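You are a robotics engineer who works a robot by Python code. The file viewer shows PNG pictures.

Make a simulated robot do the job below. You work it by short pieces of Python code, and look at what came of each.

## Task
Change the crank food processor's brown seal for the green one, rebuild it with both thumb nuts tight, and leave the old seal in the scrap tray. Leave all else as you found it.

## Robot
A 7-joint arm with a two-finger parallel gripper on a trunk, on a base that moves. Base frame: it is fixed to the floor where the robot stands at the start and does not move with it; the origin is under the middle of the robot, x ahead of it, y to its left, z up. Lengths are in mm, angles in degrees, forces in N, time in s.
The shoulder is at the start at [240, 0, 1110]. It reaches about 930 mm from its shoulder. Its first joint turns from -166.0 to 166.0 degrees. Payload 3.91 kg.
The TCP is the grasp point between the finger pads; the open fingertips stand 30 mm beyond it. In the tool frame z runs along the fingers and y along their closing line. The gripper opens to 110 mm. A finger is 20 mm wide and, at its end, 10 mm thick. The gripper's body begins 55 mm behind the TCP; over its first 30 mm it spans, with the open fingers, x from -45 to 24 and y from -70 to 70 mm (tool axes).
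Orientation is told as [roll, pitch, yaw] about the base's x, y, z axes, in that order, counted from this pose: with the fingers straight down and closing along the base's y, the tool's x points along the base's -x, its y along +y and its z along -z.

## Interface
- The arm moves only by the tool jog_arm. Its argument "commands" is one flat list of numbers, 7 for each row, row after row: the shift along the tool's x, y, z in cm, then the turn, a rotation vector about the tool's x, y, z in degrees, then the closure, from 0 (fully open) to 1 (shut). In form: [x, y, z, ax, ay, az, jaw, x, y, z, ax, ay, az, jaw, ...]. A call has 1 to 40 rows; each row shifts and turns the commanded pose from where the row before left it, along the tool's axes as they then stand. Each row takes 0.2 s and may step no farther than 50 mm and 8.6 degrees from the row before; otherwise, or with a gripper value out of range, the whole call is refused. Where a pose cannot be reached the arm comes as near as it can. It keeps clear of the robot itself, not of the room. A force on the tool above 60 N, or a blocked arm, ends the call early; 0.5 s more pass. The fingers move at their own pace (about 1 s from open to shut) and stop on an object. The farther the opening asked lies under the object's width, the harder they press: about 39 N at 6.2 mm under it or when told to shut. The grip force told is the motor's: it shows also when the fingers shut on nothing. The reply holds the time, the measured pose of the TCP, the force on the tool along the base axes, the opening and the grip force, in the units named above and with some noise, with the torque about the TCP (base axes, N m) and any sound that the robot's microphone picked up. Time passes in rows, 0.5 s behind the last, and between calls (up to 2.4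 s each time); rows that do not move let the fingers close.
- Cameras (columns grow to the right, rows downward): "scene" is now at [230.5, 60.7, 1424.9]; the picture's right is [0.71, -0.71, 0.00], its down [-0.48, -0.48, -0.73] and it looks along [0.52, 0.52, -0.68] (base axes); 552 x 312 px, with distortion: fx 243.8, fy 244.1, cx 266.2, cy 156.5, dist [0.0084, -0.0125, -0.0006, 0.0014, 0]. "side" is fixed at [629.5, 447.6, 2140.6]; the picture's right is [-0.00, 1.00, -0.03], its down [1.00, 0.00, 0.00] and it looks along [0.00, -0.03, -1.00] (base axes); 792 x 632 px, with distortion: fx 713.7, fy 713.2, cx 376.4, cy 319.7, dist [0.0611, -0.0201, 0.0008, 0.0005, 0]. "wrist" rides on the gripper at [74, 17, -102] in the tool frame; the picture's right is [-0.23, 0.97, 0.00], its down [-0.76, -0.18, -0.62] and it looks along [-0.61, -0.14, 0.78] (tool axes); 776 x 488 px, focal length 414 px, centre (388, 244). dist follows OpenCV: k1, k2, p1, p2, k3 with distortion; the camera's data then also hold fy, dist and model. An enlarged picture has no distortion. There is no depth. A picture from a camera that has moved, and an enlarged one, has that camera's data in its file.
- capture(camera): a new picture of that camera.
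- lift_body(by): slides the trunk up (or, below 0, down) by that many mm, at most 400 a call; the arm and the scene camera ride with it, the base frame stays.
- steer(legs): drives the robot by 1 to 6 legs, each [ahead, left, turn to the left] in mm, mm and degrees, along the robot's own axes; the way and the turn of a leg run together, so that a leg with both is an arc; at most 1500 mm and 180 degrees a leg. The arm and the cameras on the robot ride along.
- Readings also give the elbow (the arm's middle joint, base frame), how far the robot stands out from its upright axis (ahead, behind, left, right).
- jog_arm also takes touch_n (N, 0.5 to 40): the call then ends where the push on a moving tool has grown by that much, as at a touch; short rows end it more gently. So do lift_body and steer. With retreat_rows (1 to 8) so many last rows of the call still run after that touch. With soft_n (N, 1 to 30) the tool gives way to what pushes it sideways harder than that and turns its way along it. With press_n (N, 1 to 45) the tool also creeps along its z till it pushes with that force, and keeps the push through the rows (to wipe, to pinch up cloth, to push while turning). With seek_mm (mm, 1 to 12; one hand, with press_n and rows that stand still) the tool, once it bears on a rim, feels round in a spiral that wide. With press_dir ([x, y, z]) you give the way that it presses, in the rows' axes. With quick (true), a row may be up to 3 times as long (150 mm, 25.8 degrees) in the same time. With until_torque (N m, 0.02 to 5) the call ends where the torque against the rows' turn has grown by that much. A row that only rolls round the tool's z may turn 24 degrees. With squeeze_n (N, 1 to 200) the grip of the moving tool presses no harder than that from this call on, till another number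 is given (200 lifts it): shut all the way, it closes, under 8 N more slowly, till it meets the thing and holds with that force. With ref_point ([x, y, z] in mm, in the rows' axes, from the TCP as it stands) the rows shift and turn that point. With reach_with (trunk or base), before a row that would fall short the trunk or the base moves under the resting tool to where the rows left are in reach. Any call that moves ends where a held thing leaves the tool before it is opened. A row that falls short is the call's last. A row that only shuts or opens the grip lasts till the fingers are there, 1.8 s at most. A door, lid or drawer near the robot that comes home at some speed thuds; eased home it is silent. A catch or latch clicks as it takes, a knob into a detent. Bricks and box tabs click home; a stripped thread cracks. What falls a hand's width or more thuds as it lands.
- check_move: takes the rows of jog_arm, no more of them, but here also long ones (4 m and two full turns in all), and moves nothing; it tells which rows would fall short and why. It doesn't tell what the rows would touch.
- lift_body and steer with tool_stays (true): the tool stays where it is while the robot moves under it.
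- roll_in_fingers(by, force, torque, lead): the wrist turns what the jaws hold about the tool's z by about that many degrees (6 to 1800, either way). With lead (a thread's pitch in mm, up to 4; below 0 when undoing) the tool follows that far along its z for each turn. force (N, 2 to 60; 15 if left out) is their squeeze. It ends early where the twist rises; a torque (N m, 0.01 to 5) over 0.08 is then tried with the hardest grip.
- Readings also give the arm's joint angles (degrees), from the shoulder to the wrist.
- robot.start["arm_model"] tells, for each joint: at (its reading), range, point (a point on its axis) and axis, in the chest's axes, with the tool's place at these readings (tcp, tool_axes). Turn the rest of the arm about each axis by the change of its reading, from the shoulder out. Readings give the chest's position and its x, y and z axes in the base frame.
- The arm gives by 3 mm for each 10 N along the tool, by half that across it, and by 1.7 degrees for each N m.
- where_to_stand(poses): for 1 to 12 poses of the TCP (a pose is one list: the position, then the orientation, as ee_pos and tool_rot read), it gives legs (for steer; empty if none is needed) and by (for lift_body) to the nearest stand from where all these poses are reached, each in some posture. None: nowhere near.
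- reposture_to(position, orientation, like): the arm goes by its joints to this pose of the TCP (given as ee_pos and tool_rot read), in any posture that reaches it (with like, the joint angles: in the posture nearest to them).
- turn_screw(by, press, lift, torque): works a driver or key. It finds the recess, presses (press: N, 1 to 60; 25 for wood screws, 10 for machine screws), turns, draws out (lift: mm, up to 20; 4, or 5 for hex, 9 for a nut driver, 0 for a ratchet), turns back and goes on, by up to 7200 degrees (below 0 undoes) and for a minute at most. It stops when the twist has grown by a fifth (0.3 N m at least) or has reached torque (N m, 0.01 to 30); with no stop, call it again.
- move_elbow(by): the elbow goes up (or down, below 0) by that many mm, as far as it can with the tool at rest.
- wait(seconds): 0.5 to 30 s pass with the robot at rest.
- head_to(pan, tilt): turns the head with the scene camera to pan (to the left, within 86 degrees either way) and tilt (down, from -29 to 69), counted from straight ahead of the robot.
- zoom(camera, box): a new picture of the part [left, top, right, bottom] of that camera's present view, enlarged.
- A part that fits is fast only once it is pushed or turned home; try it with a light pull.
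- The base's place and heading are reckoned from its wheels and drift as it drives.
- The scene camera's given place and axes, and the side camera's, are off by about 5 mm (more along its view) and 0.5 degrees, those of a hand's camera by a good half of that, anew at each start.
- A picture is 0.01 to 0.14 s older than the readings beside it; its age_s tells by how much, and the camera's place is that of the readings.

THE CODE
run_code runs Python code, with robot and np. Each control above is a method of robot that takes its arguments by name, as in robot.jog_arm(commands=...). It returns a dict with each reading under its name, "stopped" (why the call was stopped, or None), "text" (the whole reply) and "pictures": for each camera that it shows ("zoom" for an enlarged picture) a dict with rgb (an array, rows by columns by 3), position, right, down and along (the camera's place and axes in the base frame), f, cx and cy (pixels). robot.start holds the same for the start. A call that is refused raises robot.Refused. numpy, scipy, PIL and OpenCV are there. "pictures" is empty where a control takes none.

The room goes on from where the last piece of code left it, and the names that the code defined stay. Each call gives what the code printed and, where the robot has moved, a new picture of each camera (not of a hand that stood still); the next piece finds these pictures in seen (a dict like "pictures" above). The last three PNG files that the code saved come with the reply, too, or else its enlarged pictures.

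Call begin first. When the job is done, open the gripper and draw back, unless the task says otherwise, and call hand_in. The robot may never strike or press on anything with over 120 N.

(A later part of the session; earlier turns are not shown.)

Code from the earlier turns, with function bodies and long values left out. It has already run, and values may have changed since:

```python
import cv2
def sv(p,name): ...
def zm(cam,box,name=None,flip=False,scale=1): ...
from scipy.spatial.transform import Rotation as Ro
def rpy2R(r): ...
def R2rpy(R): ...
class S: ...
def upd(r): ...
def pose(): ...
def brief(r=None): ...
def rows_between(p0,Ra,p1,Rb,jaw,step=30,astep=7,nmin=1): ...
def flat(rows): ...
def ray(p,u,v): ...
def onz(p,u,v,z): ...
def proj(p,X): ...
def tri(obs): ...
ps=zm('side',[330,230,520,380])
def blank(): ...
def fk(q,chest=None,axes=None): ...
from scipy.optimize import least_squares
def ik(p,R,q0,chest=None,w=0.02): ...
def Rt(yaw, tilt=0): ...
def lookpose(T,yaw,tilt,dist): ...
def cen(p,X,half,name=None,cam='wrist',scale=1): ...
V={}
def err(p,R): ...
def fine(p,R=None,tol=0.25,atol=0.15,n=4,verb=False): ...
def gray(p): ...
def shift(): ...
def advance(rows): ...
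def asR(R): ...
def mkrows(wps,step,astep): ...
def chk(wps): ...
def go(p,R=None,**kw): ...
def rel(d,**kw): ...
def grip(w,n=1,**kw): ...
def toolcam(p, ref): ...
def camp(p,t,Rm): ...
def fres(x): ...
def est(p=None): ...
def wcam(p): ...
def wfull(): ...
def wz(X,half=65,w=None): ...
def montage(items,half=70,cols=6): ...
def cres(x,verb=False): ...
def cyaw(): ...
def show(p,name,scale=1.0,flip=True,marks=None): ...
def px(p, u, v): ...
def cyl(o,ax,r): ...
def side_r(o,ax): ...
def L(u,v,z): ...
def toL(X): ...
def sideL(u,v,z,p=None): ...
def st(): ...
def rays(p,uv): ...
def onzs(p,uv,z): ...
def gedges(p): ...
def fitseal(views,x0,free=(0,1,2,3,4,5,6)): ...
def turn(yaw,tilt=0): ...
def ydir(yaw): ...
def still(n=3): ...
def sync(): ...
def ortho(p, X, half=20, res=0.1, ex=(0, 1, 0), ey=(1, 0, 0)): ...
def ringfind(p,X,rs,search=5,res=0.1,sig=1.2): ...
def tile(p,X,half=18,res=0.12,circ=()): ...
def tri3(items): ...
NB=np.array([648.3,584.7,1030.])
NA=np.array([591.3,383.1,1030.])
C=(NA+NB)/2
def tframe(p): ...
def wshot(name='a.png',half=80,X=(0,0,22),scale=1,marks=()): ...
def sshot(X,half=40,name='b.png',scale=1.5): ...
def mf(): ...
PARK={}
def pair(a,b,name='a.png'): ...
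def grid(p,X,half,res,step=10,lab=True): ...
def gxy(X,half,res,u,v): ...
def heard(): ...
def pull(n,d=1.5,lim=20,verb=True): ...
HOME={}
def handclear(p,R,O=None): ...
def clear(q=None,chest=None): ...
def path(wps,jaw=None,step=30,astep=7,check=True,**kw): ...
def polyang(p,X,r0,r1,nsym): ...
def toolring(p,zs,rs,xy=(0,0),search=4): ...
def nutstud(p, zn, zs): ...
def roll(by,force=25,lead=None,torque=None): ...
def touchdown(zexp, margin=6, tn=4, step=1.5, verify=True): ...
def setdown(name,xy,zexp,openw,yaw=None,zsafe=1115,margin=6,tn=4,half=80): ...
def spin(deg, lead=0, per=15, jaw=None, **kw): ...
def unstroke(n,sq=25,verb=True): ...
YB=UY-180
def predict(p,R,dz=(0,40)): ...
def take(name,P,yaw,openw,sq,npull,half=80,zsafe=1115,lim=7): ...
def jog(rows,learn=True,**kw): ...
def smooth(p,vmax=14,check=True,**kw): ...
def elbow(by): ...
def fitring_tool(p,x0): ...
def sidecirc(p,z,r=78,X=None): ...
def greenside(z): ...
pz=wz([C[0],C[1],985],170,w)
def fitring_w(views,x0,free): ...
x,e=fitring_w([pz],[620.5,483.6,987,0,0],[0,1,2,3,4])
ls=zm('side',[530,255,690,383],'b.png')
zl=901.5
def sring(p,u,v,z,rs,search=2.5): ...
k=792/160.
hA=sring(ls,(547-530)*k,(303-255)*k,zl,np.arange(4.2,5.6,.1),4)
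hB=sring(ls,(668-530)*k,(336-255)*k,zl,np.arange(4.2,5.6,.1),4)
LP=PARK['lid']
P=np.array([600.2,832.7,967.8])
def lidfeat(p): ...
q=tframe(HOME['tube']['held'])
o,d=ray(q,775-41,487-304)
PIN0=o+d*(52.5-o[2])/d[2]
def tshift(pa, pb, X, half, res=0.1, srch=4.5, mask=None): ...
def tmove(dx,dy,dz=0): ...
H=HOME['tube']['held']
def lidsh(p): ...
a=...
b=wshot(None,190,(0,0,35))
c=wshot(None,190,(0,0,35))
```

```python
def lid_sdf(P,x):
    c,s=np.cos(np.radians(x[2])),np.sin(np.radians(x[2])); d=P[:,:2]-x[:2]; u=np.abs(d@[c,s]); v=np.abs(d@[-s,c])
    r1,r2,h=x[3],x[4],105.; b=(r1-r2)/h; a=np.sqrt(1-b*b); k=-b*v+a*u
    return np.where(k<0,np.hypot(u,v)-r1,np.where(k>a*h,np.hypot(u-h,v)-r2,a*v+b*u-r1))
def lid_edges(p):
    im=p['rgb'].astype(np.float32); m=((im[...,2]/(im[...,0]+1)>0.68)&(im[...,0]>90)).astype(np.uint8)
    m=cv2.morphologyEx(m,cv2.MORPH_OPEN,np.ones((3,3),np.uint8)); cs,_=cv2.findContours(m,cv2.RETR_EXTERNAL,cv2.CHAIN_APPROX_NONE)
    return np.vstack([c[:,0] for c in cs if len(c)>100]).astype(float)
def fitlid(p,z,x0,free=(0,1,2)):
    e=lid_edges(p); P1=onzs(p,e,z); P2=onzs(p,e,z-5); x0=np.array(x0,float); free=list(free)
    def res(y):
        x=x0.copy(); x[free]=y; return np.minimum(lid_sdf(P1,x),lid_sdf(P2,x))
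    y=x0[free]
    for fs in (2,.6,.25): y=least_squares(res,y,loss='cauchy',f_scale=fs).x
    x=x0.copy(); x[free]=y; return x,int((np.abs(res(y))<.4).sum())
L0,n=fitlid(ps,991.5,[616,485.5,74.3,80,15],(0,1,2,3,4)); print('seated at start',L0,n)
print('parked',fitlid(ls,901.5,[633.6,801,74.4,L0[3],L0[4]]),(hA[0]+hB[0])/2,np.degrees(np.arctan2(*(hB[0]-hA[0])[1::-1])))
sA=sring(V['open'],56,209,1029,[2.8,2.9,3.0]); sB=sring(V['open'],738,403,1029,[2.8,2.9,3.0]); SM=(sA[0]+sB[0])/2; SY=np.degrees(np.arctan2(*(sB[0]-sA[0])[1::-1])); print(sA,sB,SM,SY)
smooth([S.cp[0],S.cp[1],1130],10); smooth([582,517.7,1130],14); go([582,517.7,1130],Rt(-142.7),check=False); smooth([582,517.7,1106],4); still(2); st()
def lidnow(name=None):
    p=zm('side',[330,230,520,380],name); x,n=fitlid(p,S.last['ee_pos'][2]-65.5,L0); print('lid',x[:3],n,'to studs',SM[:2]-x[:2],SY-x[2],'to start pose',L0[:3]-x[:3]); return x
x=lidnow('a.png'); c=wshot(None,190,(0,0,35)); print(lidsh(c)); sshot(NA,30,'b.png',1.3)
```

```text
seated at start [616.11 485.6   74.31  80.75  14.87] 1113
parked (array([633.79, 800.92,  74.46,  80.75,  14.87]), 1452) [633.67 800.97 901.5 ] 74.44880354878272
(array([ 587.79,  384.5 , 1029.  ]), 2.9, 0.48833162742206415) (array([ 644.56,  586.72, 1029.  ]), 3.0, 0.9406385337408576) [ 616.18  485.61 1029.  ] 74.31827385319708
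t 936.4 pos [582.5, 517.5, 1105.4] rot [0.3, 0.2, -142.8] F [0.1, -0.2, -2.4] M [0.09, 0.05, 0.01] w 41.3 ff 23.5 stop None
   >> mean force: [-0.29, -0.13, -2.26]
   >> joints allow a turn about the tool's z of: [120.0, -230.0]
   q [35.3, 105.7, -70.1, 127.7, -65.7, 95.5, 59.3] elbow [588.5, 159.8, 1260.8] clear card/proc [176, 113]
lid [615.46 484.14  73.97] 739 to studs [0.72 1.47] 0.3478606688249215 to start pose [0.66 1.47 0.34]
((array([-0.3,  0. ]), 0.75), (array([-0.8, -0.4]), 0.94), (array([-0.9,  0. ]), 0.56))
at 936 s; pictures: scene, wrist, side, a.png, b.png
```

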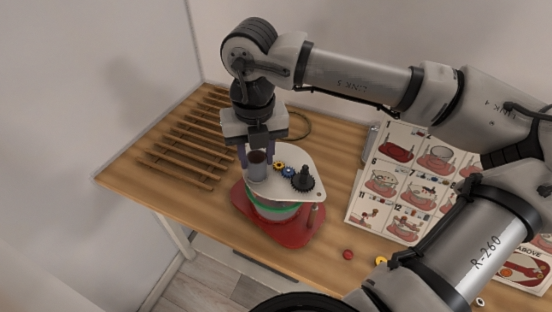

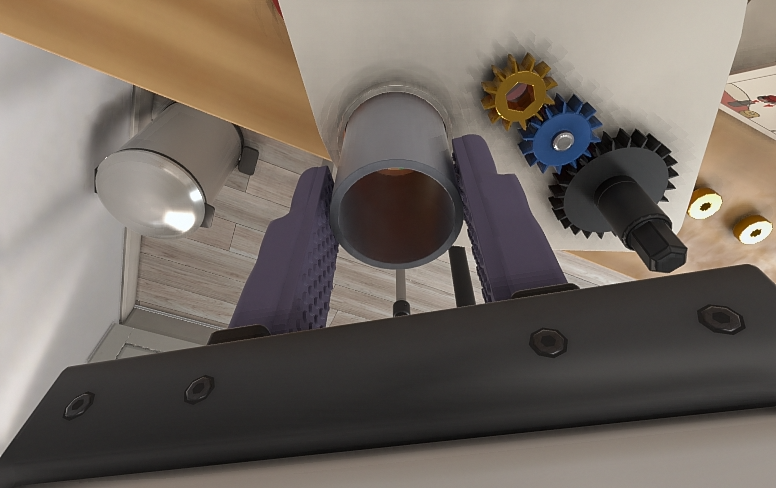

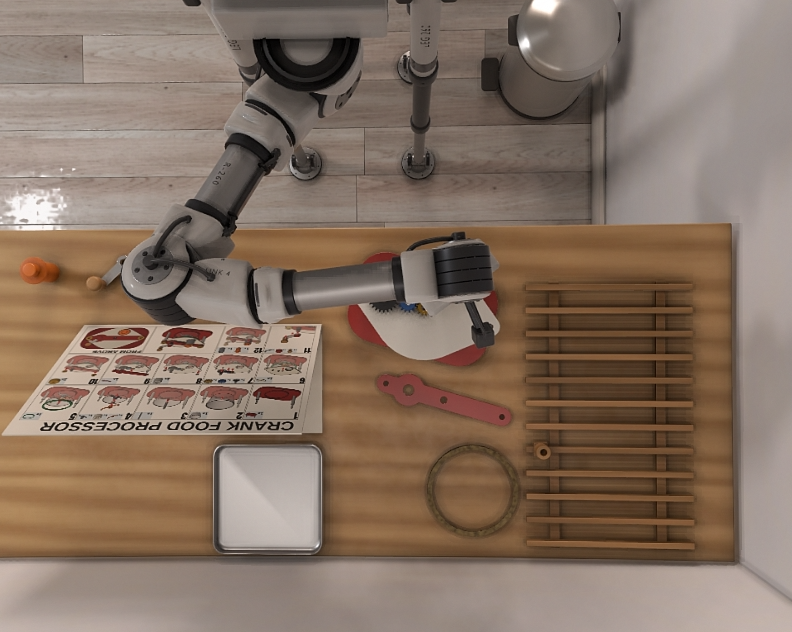

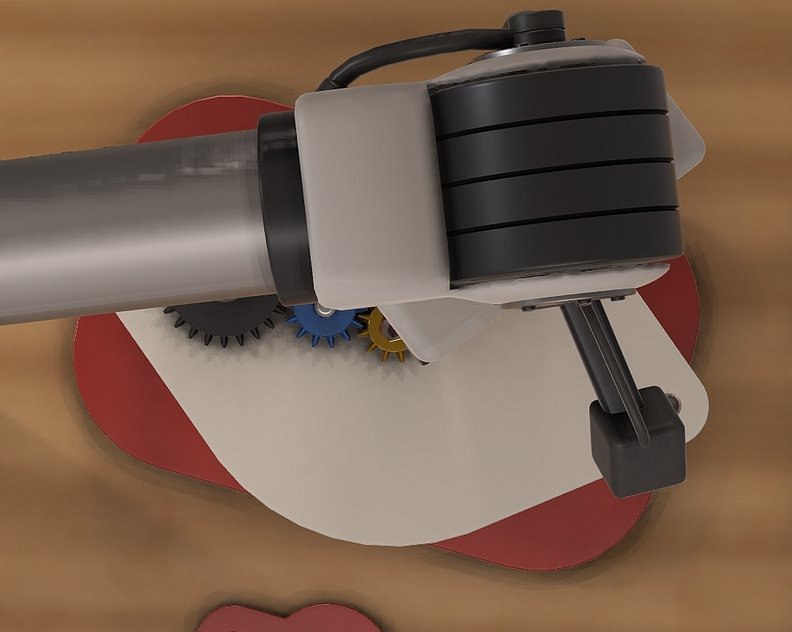

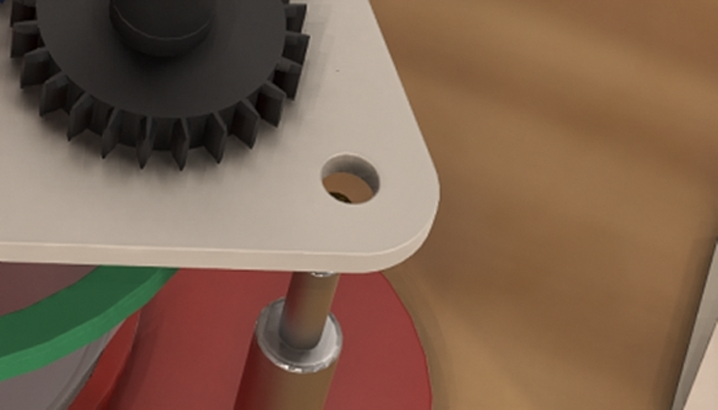

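```python
def wstep(dx,dy,dz,dyaw=0,piv=None,nstill=3):
    R1=Ro.from_euler('z',dyaw,degrees=True).as_matrix(); p=S.cp.copy()
    if piv is not None: p=R1@(p-piv)+piv
    rows=rows_between(S.cp,S.cR,p+[dx,dy,dz],R1@S.cR,S.jaw)
    return jog(rows+[[0,0,0,0,0,0,S.jaw]]*nstill,learn=False)
def lidmeas():
    p=zm('side',[330,230,520,380]); x,n=fitlid(p,S.last['ee_pos'][2]-65.5,L0); return SM[:2]-x[:2],SY-x[2],n
def liddown(zstop,g=0.6,dz=1.5,lim=2.5):
    while S.last['ee_pos'][2]>zstop:
        e,a,n=lidmeas(); f=mf(); print(S.last['ee_pos'],'e',e,round(a,2),'F',f,S.last['moment'],heard())
        if f[2]+2.2>lim or np.hypot(*f[:2])>6 or n<400: print('halt'); return False
        e=np.clip(e*g,-1,1); wstep(e[0],e[1],-dz,float(np.clip(a*g,-.3,.3)),np.array([C[0],C[1],0]))
    return True
wstep(.7,1.4,0,.33,np.array([C[0],C[1],0])); ok=liddown(1087.5,0.4)
c=wshot('a.png',70,(10,50,54)); sshot(NA,30,'b.png',1.3)
```

```text
[584.9, 517.9, 1106.5] e [-0.27  0.55] -0.08 F [ 0.02  0.11 -1.81] [0.08, 0.04, 0.0] []
[582.5, 518.3, 1105.2] e [ 0.11 -0.48] -0.05 F [-0.22  0.01 -1.9 ] [0.08, 0.07, 0.0] []
[583.7, 518.8, 1101.9] e [-0.46  0.2 ] -0.16 F [ 0.07 -0.14 -2.37] [0.11, 0.05, 0.04] []
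[584.4, 519.1, 1101.5] e [-0.24 -0.45] -0.13 F [ 0.39  0.35 -2.23] [0.09, 0.06, 0.04] []
[583.0, 519.2, 1101.3] e [0.77 0.  ] 0.01 F [-0.16  0.01 -2.35] [0.07, 0.09, 0.01] []
[583.0, 520.9, 1098.2] e [ 0.63 -0.22] -0.08 F [-0.03  0.15 -2.21] [0.06, 0.04, -0.03] []
[583.2, 519.7, 1097.6] e [0.36 0.1 ] -0.06 F [ 0.32 -0.02 -2.04] [0.11, 0.08, 0.03] []
[582.0, 519.4, 1095.3] e [ 0.26 -0.13] -0.12 F [-0.17 -0.03 -2.54] [0.12, 0.07, 0.01] []
[582.1, 519.5, 1093.7] e [ 0.28 -0.25] -0.1 F [-0.1   0.15 -1.74] [0.09, 0.08, -0.02] []
[583.7, 519.6, 1092.0] e [ 0.51 -0.21] 0.37 F [ 0.19  0.06 -1.86] [0.07, 0.08, 0.0] []
[583.6, 518.5, 1090.6] e [0.05 0.8 ] 0.36 F [-0.02 -0.09 -1.84] [0.07, 0.05, 0.0] []
[583.7, 518.7, 1090.1] e [-0.18  0.33] 0.03 F [ 0.37 -0.12 -2.44] [0.11, 0.06, -0.03] []
[583.6, 518.4, 1088.9] e [-0.32  0.04] -0.14 F [ 0.12  0.07 -2.22] [0.07, 0.09, -0.05] []
at 949 s; pictures: scene, wrist, side, a.png, b.png
```

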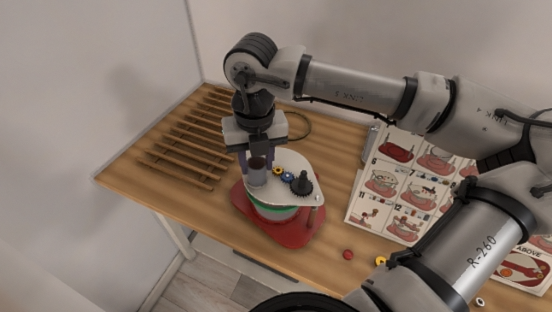

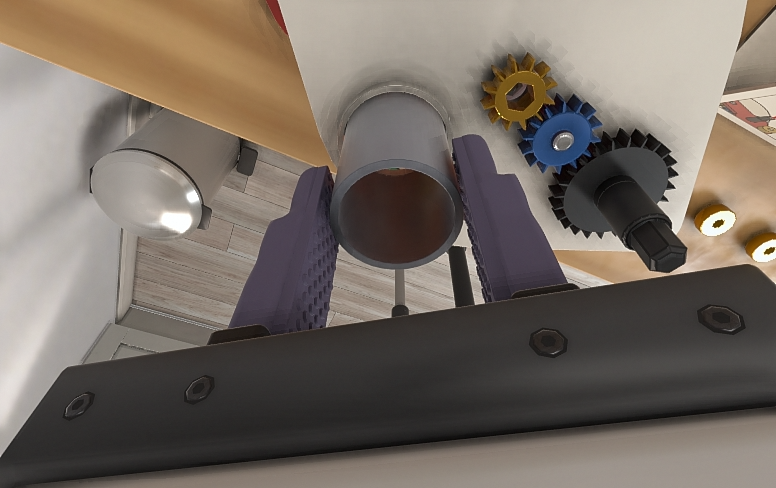

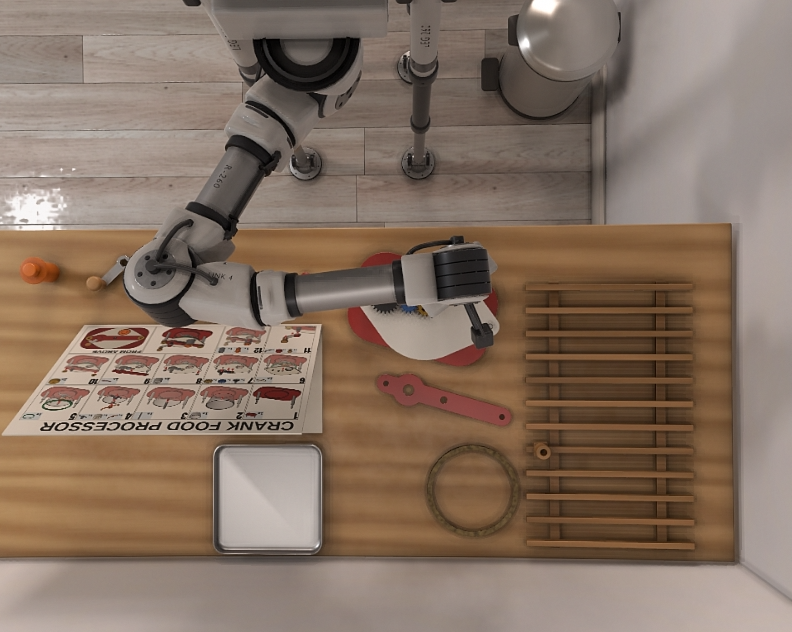

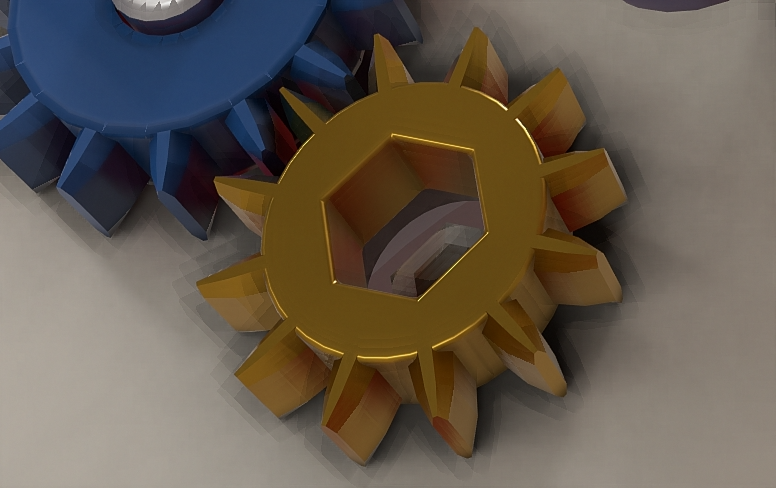

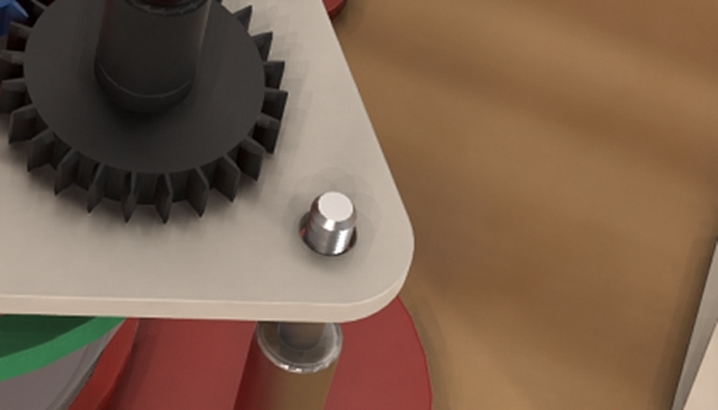

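```python
G0=wshot(None,70,(10,50,54)); seq=[]
def gearshift():
    p=wshot(None,70,(10,50,54)); return p,tshift(G0,p,[16,45,54],7.5,srch=4)
for i in range(30):
    e,a,n=lidmeas(); e=e+[0.3,-0.1]; f=mf(); p,gsft=gearshift(); seq.append(p); z=S.last['ee_pos'][2]
    print(S.last['ee_pos'],'e',e,round(a,2),'F',f,'gear',gsft,heard())
    if f[2]+2.2>2.5 or np.hypot(*f[:2])>6 or np.linalg.norm(gsft[0])>1.3 or z<1067: print('halt'); break
    e=np.clip(e*.4,-1,1); wstep(e[0],e[1],-1.3,float(np.clip(a*.4,-.3,.3)),np.array([C[0],C[1],0]))
pair(seq[len(seq)//2],seq[-1])
```

```text
[584.6, 520.2, 1085.9] e [-0.08 -0.26] -0.19 F [-0.32 -0.2  -2.49] gear (array([0., 0.]), 0.99) []
[584.3, 518.8, 1085.4] e [-0.07 -0.36] -0.18 F [-0.1   0.07 -2.49] gear (array([0., 0.]), 0.95) []
[583.8, 519.8, 1084.7] e [ 0.14 -0.35] -0.06 F [-0.55  0.01 -1.87] gear (array([0., 0.]), 0.9) []
[583.2, 518.2, 1081.7] e [-0.15  0.27] -0.05 F [-0.45  0.22 -2.08] gear (array([0., 0.]), 0.88) []
[583.3, 519.9, 1080.6] e [-0.13  0.14] -0.13 F [-0.29  0.04 -2.09] gear (array([0., 0.]), 0.89) []
[583.1, 518.1, 1080.1] e [-0.08 -0.03] -0.15 F [-0.27  0.36 -2.25] gear (array([0., 0.]), 0.89) []
[583.3, 518.6, 1078.2] e [0.17 0.25] 0.29 F [ 0.03  0.2  -2.19] gear (array([0., 0.]), 0.89) []
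[583.5, 519.6, 1077.2] e [0.26 0.22] 0.37 F [ 0.1  -0.01 -2.  ] gear (array([0., 0.]), 0.89) []
[583.0, 519.5, 1076.1] e [ 0.05 -0.36] -0.15 F [ 0.09  0.06 -2.23] gear (array([0., 0.]), 0.86) []
[583.3, 519.8, 1074.2] e [ 0.03 -0.47] -0.15 F [ 0.13 -0.03 -2.31] gear (array([0., 0.]), 0.86) []
[583.6, 519.7, 1073.3] e [ 0.02 -0.46] -0.14 F [-0.01 -0.09 -2.24] gear (array([0., 0.]), 0.86) []
[584.3, 519.1, 1072.1] e [-0.12  0.2 ] -0.02 F [-0.21 -0.39 -2.24] gear (array([0., 0.]), 0.86) []
[582.9, 519.8, 1070.8] e [-0.14  0.  ] -0.08 F [-0.31  0.14 -2.11] gear (array([0., 0.]), 0.84) []
[583.0, 519.2, 1069.8] e [-0.12 -0.04] -0.06 F [-0.19 -0.15 -2.1 ] gear (array([0., 0.]), 0.82) []
[583.5, 518.3, 1069.0] e [0.13 0.64] 0.03 F [-0.38 -0.1  -2.19] gear (array([0., 0.]), 0.75) []
[584.2, 519.4, 1067.7] e [0.06 0.28] -0.04 F [-0.3   0.23 -1.97] gear (array([0., 0.]), 0.8) []
[583.6, 518.8, 1066.1] e [-0.01  0.04] -0.14 F [-0.3  -0.15 -1.77] gear (array([0., 0.]), 0.81) []
halt
at 964 s; pictures: scene, wrist, side, a.png
```

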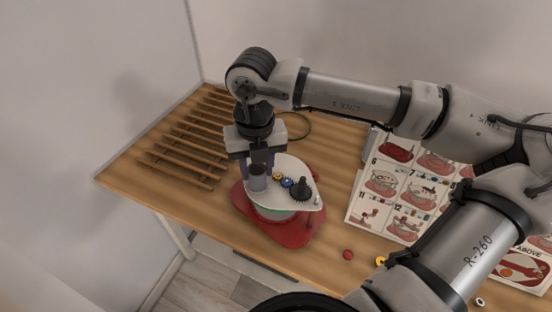

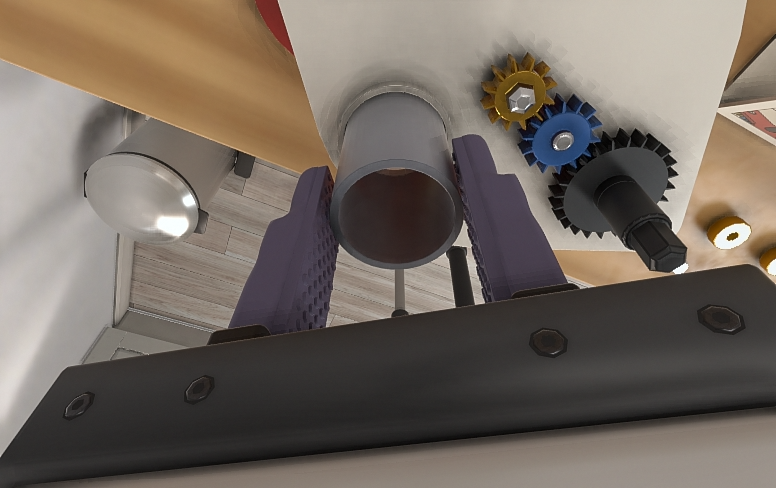

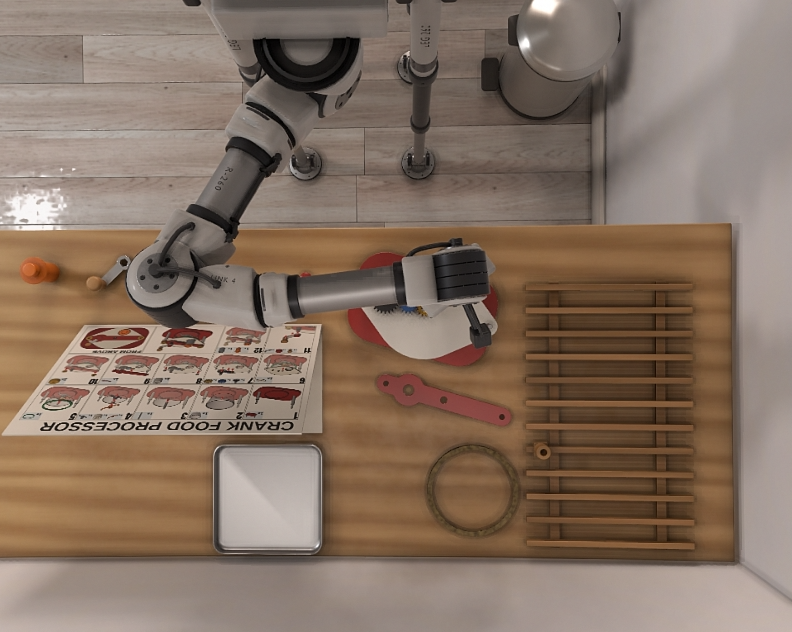

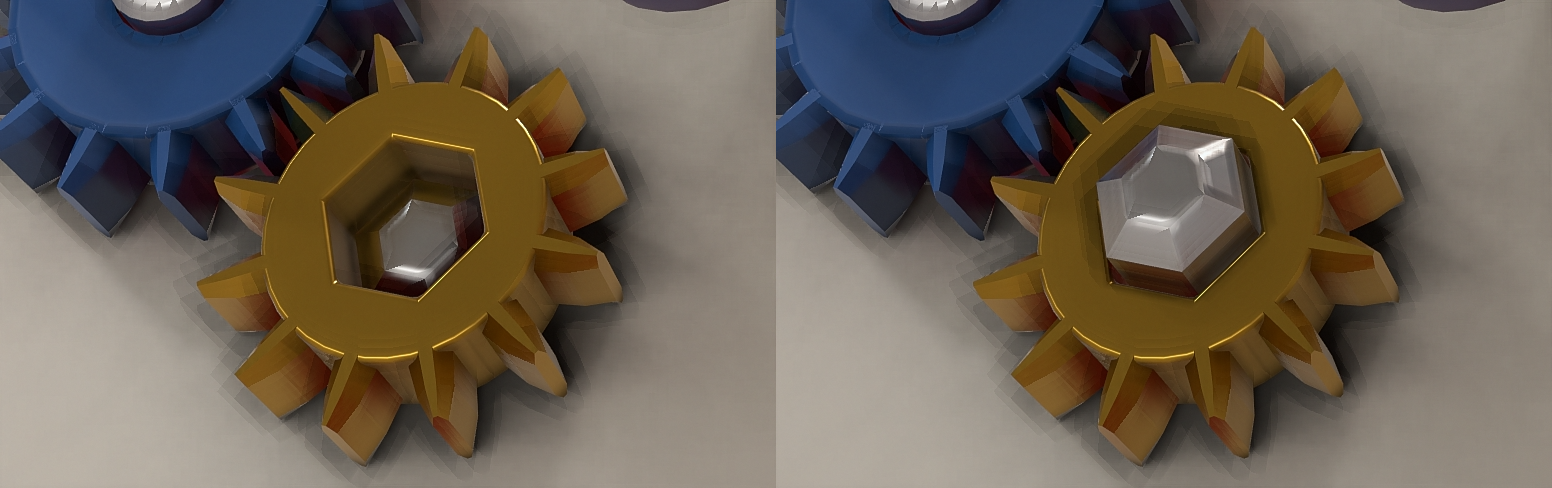

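```python
for i in range(14):
    e,a,n=lidmeas(); f=mf(); z=S.last['ee_pos'][2]; print(S.last['ee_pos'],'e',e,round(a,2),'F',f,heard())
    if f[2]>1.0 or np.hypot(*f[:2])>6: break
    e=np.clip(e*.4,-1,1); wstep(e[0],e[1],-1.3,float(np.clip(a*.4,-.3,.3)),np.array([C[0],C[1],0]))
if z<1059.5:
    grip(58); S.wt=0; still(2); sync(); c=wshot(None,190,(0,0,35)); rel([0,0,35],step=6); go([S.cp[0],S.cp[1],1120]); go([578,200,1120],Rt(-90))
    g=zm('side',[350,255,470,345]); sv(np.hstack([V['gears0']['rgb'][150:480,:620],g['rgb'][150:480,:620]]),'a.png'); print(fitlid(zm('side',[330,230,520,380]),991.5,L0),L0)
    sshot([C[0],C[1],990],55,'b.png',1.6)
```

```text
[583.6, 518.8, 1066.1] e [-0.31  0.14] -0.14 F [-0.3  -0.15 -1.77] []
[583.8, 519.5, 1064.0] e [-0.1   0.43] 0.29 F [ 0.02  0.1  -2.42] []
[584.2, 519.4, 1064.1] e [0.03 0.32] 0.43 F [-0.06 -0.2  -2.81] []
[585.3, 518.8, 1061.7] e [-0.28 -0.33] -0.13 F [ 0.09  0.13 -2.17] []
[584.8, 519.9, 1060.6] e [-0.25 -0.36] -0.08 F [-0.04 -0.15 -2.13] []
[584.6, 520.2, 1057.5] e [-0.28 -0.59] -0.21 F [-0.11 -0.03 -2.2 ] []
[583.9, 518.1, 1060.2] e [ 0.66 -0.18] 0.03 F [ 0.28 -0.33 -0.92] []
[583.7, 518.2, 1060.0] e [ 0.62 -0.19] 0.02 F [-0.57 -0.43  2.28] []
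at 970 s; pictures: scene, wrist, side, 1434_zoom.png, 1436_zoom.png, 1438_zoom.png
```

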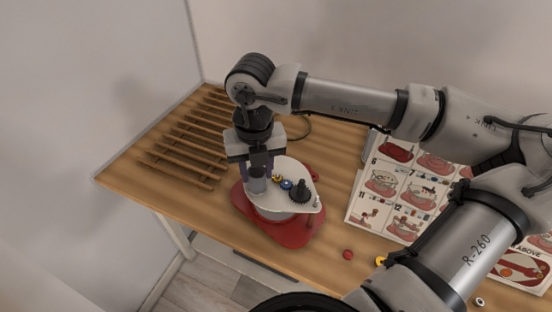

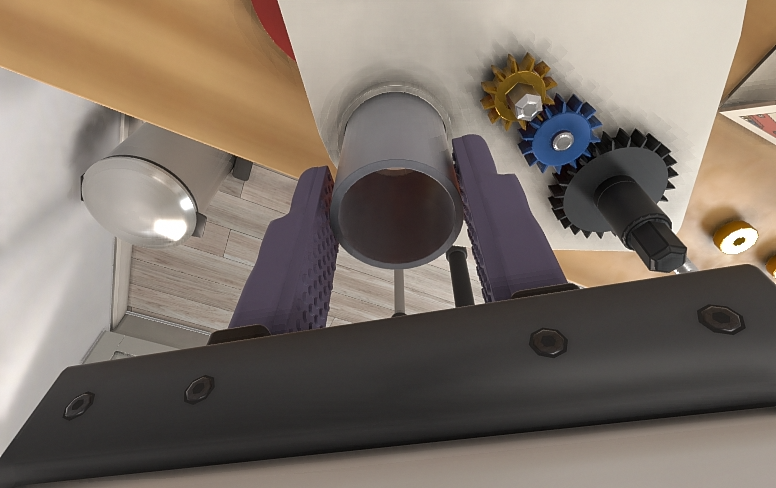

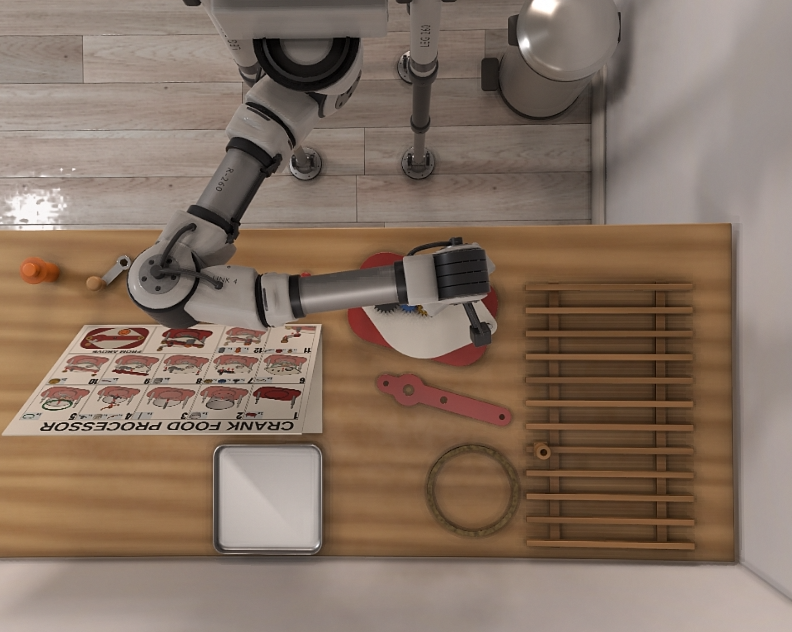

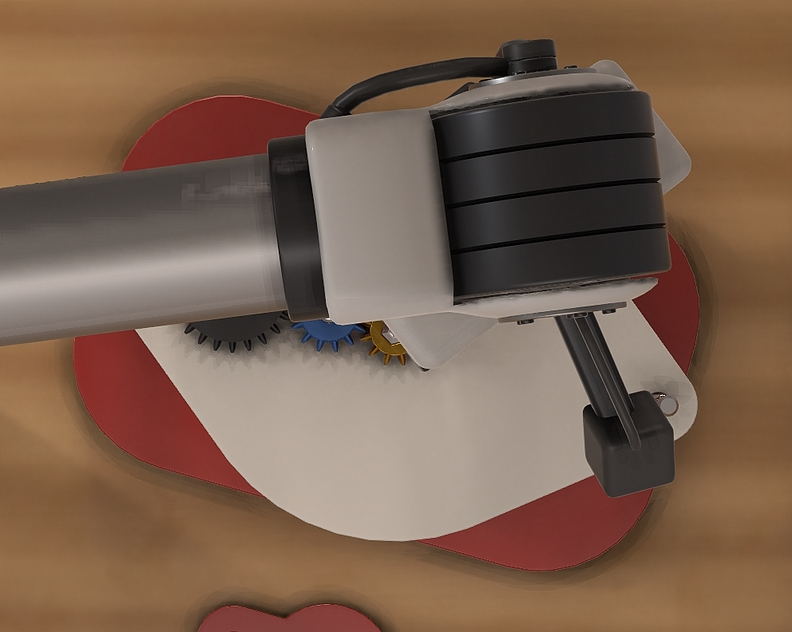

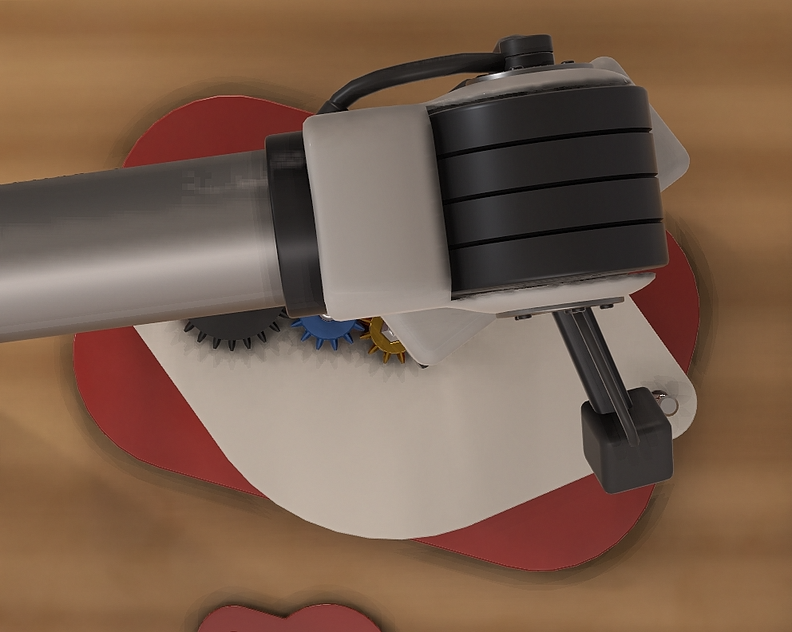

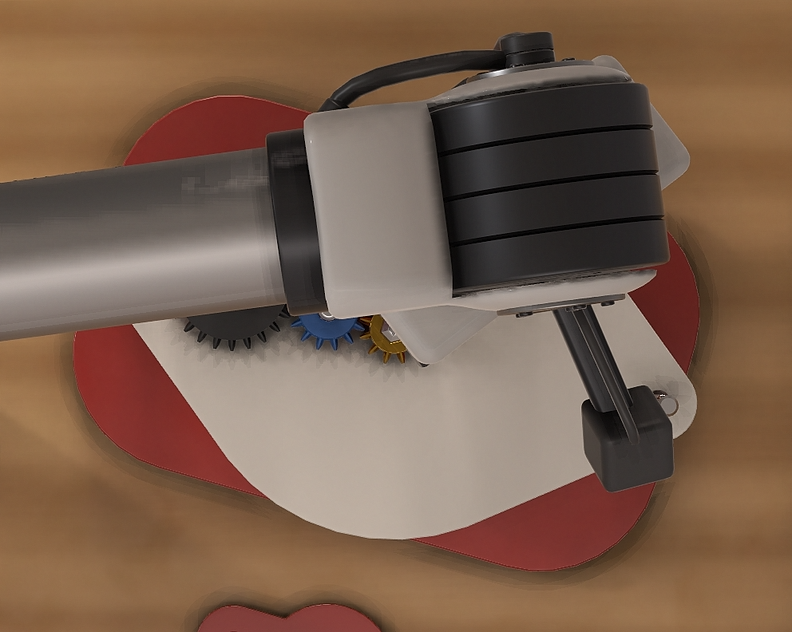

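```python
grip(58); S.wt=0; still(2); sync(); c=wshot(None,190,(0,0,35)); print(lidsh(c),tshift(H,c,[16,47,42],4,srch=3),S.last['ee_pos'])
rel([0,0,35],step=6); go([S.cp[0],S.cp[1],1120]); go([578,200,1120],Rt(-90))
g=zm('side',[350,255,470,345]); sv(np.hstack([V['gears0']['rgb'][150:480,:620],g['rgb'][150:480,:620]]),'a.png'); print(fitlid(zm('side',[330,230,520,380]),991.5,L0),L0)
sshot([C[0],C[1],990],55,'b.png',1.6);
```

```text
((array([-0.1,  0.1]), 0.72), (array([-0.5, -0.5]), 0.94), (array([-0.7, -0.2]), 0.77)) (array([-0.9, -0.2]), 0.77) [584.0, 518.2, 1060.4]
(array([615.79, 486.08,  74.46,  80.75,  14.87]), 1379) [616.11 485.6   74.31  80.75  14.87]
at 976 s; pictures: scene, wrist, side, a.png, b.png
```

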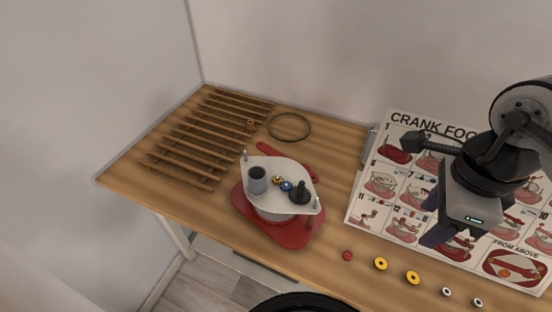

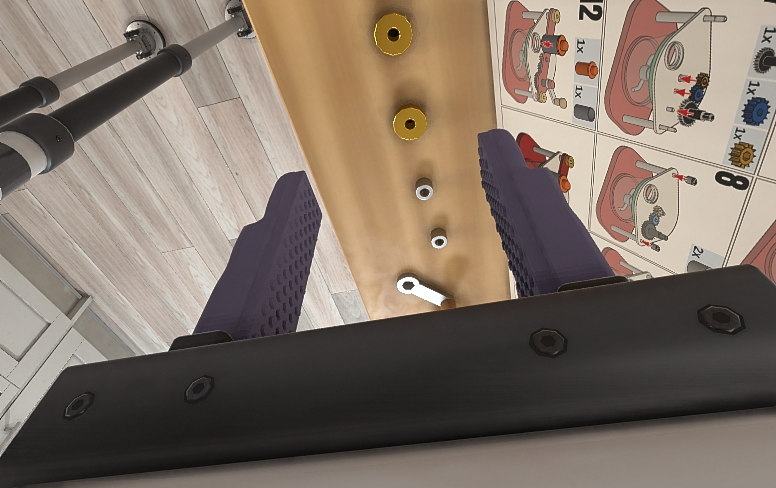

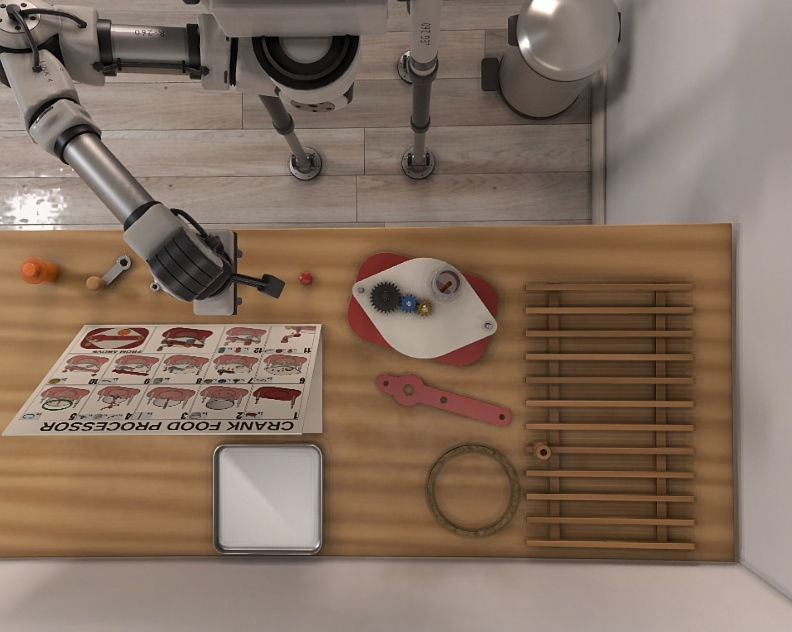

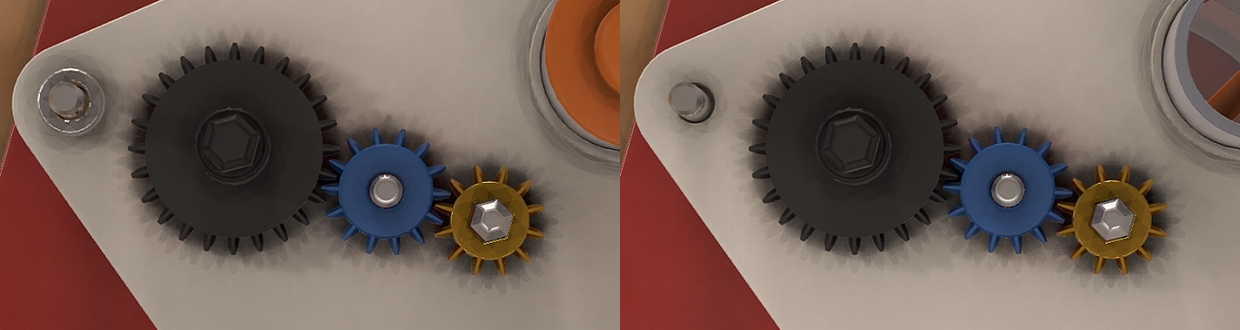

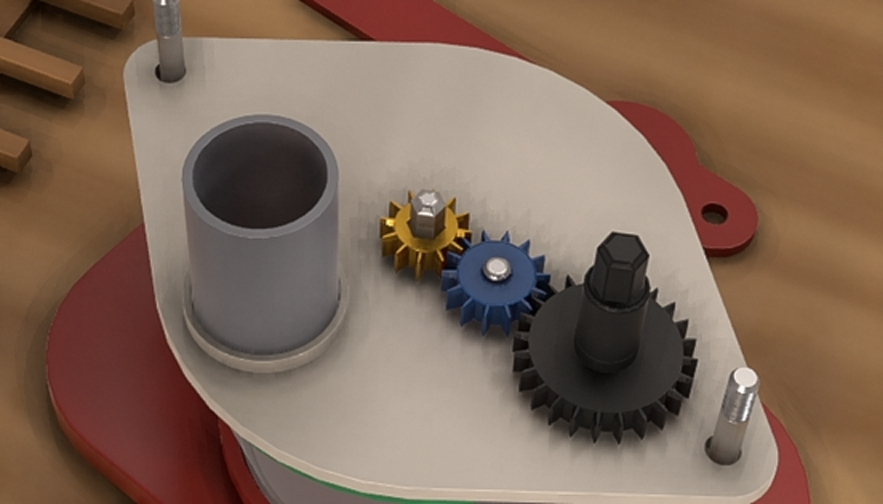

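```python
def repick(name,Xf,half,sq,shot=(80,(0,0,22)),dz=0,tol=0.7,zsafe=None,openw=None):
    K=PARK[name]; P=K['p']+[0,0,dz]; yaw=np.degrees(np.arctan2(-K['R'][0,1],K['R'][1,1])); yaw=yaw-360 if yaw>90 else yaw
    if zsafe: go([S.cp[0],S.cp[1],max(S.cp[2],zsafe)],step=20)
    turn(yaw); go([P[0],P[1],S.cp[2]]); grip(openw or K['w']); go(P+[0,0,45],Rt(yaw),step=25); go(P+[0,0,20],step=8); go(P+[0,0,1.],step=4,touch_n=6)
    if not S.ok: print('touch on way down',S.last['ee_pos'])
    still(2)
    for i in range(4):
        a=wshot(None,*shot); s=tshift(K['after'],a,Xf,half); print('  pick offset',s,S.last['ee_pos'])
        if np.linalg.norm(s[0])<tol or s[1]<0.3: break
        tmove(*(s[0]*.8))
    grip(0,1,squeeze_n=sq); still(); print('grip',S.last['grip_width'],S.last['ee_pos'],mf()); zg=S.last['ee_pos'][2]
    rel([0,0,10],step=4); rel([0,0,25],step=12)
    return wshot(None,*shot),zg
def studtool(N,ztop=1029.3):
    w=wshot(None,65,(0,0,S.last['ee_pos'][2]-ztop)); zt=(w['tp'][2]+S.cp[2])/2-ztop; X=w['tR'].T@(np.array([N[0],N[1],ztop])-w['tp'])
    f=ringfind(tframe(w),np.array([X[0],X[1],zt]),[2.8,2.9,3.0],3.5); return f,w
h,zg=repick('spA',[0,0,18],7,20)
def bore(h,zs,rs,xy=(0,0)): 
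    return max(toolring(h,zs,rs,xy,3),key=lambda t:t[3])
ztop=zg-880-15; print(ztop,bore(h,[ztop],[4.6,4.7,4.8,4.9,5.0]),bore(h,[ztop],[7.6,7.8,8.0]))
go([S.cp[0],S.cp[1],1100]); path([([585,300,1100],Rt(YB)),([NA[0],NA[1],1100],Rt(YB))]); go([NA[0],NA[1],1029.3+ztop+15+20],step=6); still(2)
f,w=studtool(NA); print(f); show(wshot(None,90,(0,0,32)),'a.png')
```

```text
pick offset (array([1.6, 0. ]), 0.85) [576.1, 75.1, 915.1]
  pick offset (array([0.9, 0.2]), 0.9) [577.1, 75.7, 914.2]
  pick offset (array([ 0.6, -0.7]), 0.89) [577.6, 75.6, 913.4]
  pick offset (array([-0.2, -0.3]), 0.89) [577.0, 77.0, 913.9]
grip 14.9 [577.3, 77.0, 913.9] [ 0.18 -0.23  0.04]
18.899999999999977 (18.899999999999977, array([-1.3,  0.1, 18.9]), 4.6, 0.8239196995400258) (18.899999999999977, array([-1.2, -0.1, 18.9]), 7.6, 0.6686024552605876)
(array([ 1.05, -1.14, 53.87]), 2.9, 0.6410317428718361)
at 996 s; pictures: scene, wrist, side, a.png
```

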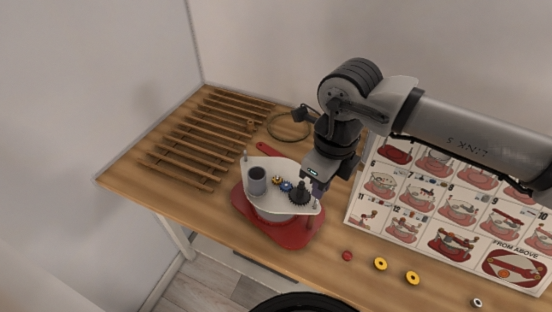

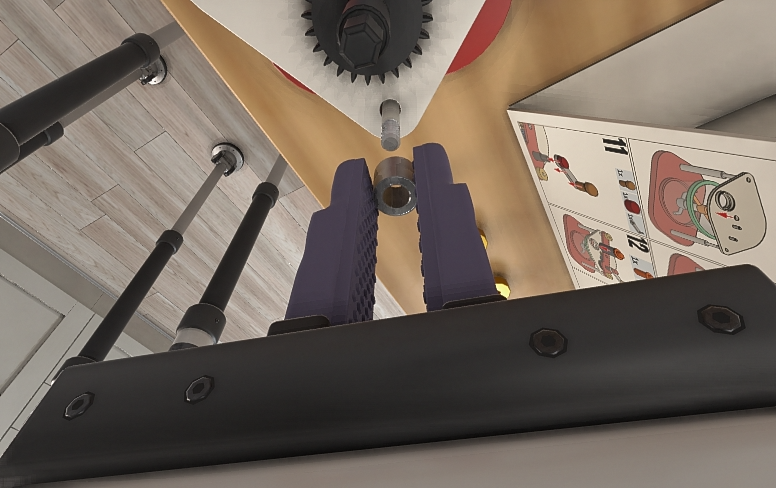

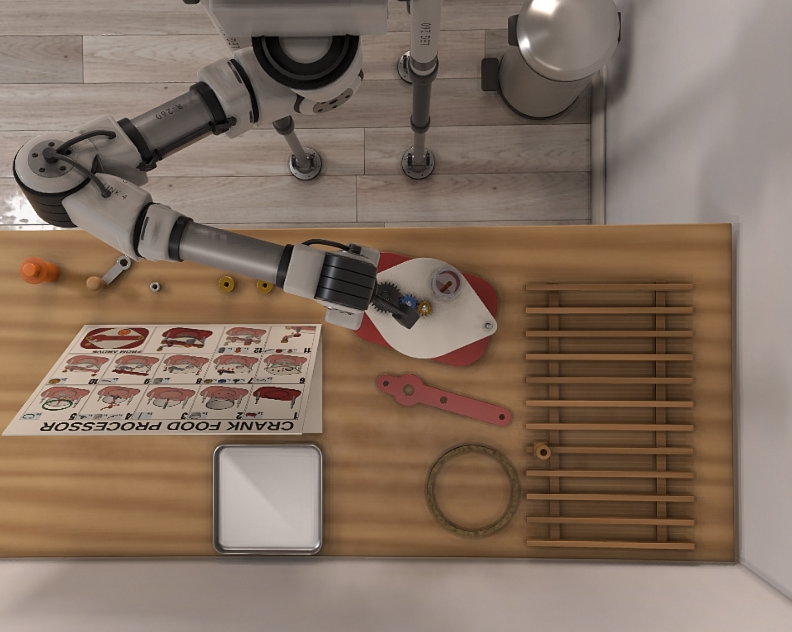

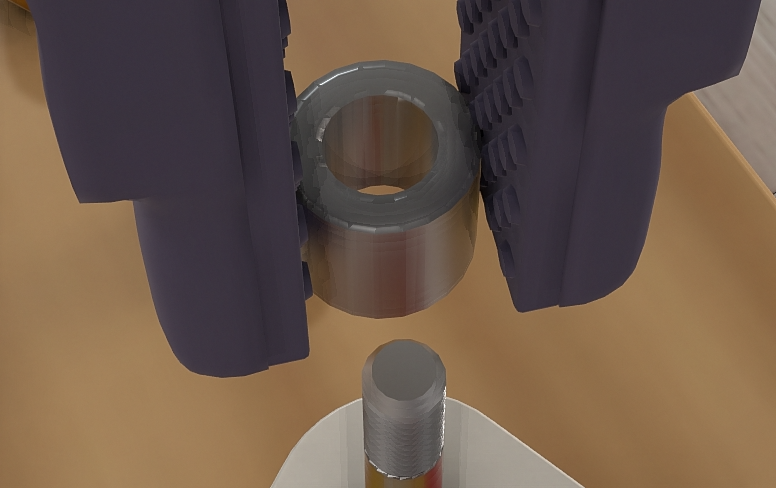

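```python
def align(N,inh,tol=0.55,n=6):
    for i in range(n):
        f,w=studtool(N); e=f[0][:2]-np.array(inh[:2]); print('  align',e,round(f[2],2),S.last['ee_pos'])
        if f[2]<0.4: raise RuntimeError('stud not found')
        if np.linalg.norm(e)<tol: return True
        tmove(*(e*.75))
    return np.linalg.norm(e)<1.0
def creep(zstop,dz=1.5,lim=2.5,latlim=5,verb=False,f0=0.):
    # small steps down, till the force says stop
    for i in range(60):
        if S.cp[2]<=zstop: return False
        jog([[0,0,dz/10,0,0,0,S.jaw]]+[[0,0,0,0,0,0,S.jaw]]*3,learn=False); f=mf()
        if verb: print('   ',S.last['ee_pos'],f,heard())
        elif heard(): print(heard(),S.last['ee_pos'])
        if f[2]-f0>lim or np.hypot(*f[:2])>latlim: print('  bears',S.last['ee_pos'],f,S.last['moment']); return True
def letgo(w,up=30):
    jog([[0,0,-.06,0,0,0,S.jaw]],learn=False); grip(w); still(2); sync(); p=wshot(None); rel([0,0,up],step=5); return p
print(cyl(px(dict(tframe(wshot(None,90,(0,0,32))),_f=True),378,317),(-1.3,0),7.7))
inh=np.array([-1.4,0.0]); print(align(NA,inh))
go(S.cp-[0,0,14],step=4,learn=False,check=False); creep(1018,dz=2,verb=True); wshot()
```

```text
[ 6.11  2.09 32.37]
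  align [ 2.45 -1.14] 0.62 [592.9, 381.0, 1082.9]
  align [-0.39  0.18] 0.46 [591.9, 385.4, 1083.1]
True
    [591.9, 383.7, 1066.9] [-0.25  0.23 -0.3 ] []
    [592.4, 384.5, 1065.1] [-0.05 -0.34 -0.13] []
    [592.0, 383.5, 1062.8] [-0.06  0.3  -0.31] []
    [591.8, 384.5, 1060.5] [-0.4   0.46 -0.22] []
    [593.0, 384.2, 1058.9] [-0.15  0.08 -0.18] []
    [591.3, 384.8, 1057.2] [ 0.02  0.11 -0.14] []
    [592.4, 385.3, 1054.0] [-0.03  0.38 -0.09] []
    [592.1, 384.2, 1052.8] [-0.1  -0.23 -0.28] []
    [591.6, 385.1, 1050.5] [ 0.19  0.04 -0.18] []
    [592.1, 383.0, 1048.2] [-0.08  0.09 -0.11] []
    [591.7, 383.2, 1046.0] [-0.13  0.14 -0.42] []
    [592.3, 384.4, 1045.5] [ 0.03  0.1  -0.09] []
    [591.4, 385.4, 1044.1] [ 0.05  0.21 -0.11] []
    [592.4, 385.1, 1041.4] [ 0.08  0.27 -0.26] []
    [592.0, 384.5, 1037.7] [ 0.14 -0.35 -0.27] []
    [592.7, 384.2, 1036.6] [ 0.   -0.13 -0.22] []
    [592.7, 384.3, 1035.7] [ 0.22 -0.18 -0.05] []
    [592.6, 383.4, 1033.3] [ 0.22  0.05 -0.11] []
    [592.1, 385.1, 1031.6] [-0.28  0.3  -0.36] []
    [591.7, 385.3, 1028.9] [0.41 0.33 0.02] []
    [592.1, 384.6, 1028.0] [-0.22  0.44 -0.35] []
    [592.9, 384.3, 1026.7] [ 0.27 -0.19  4.17] []
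  bears [592.9, 384.3, 1026.7] [ 0.27 -0.19  4.17] [0.0, -0.04, 0.0]
at 1018 s; pictures: scene, wrist, side, a.png
```

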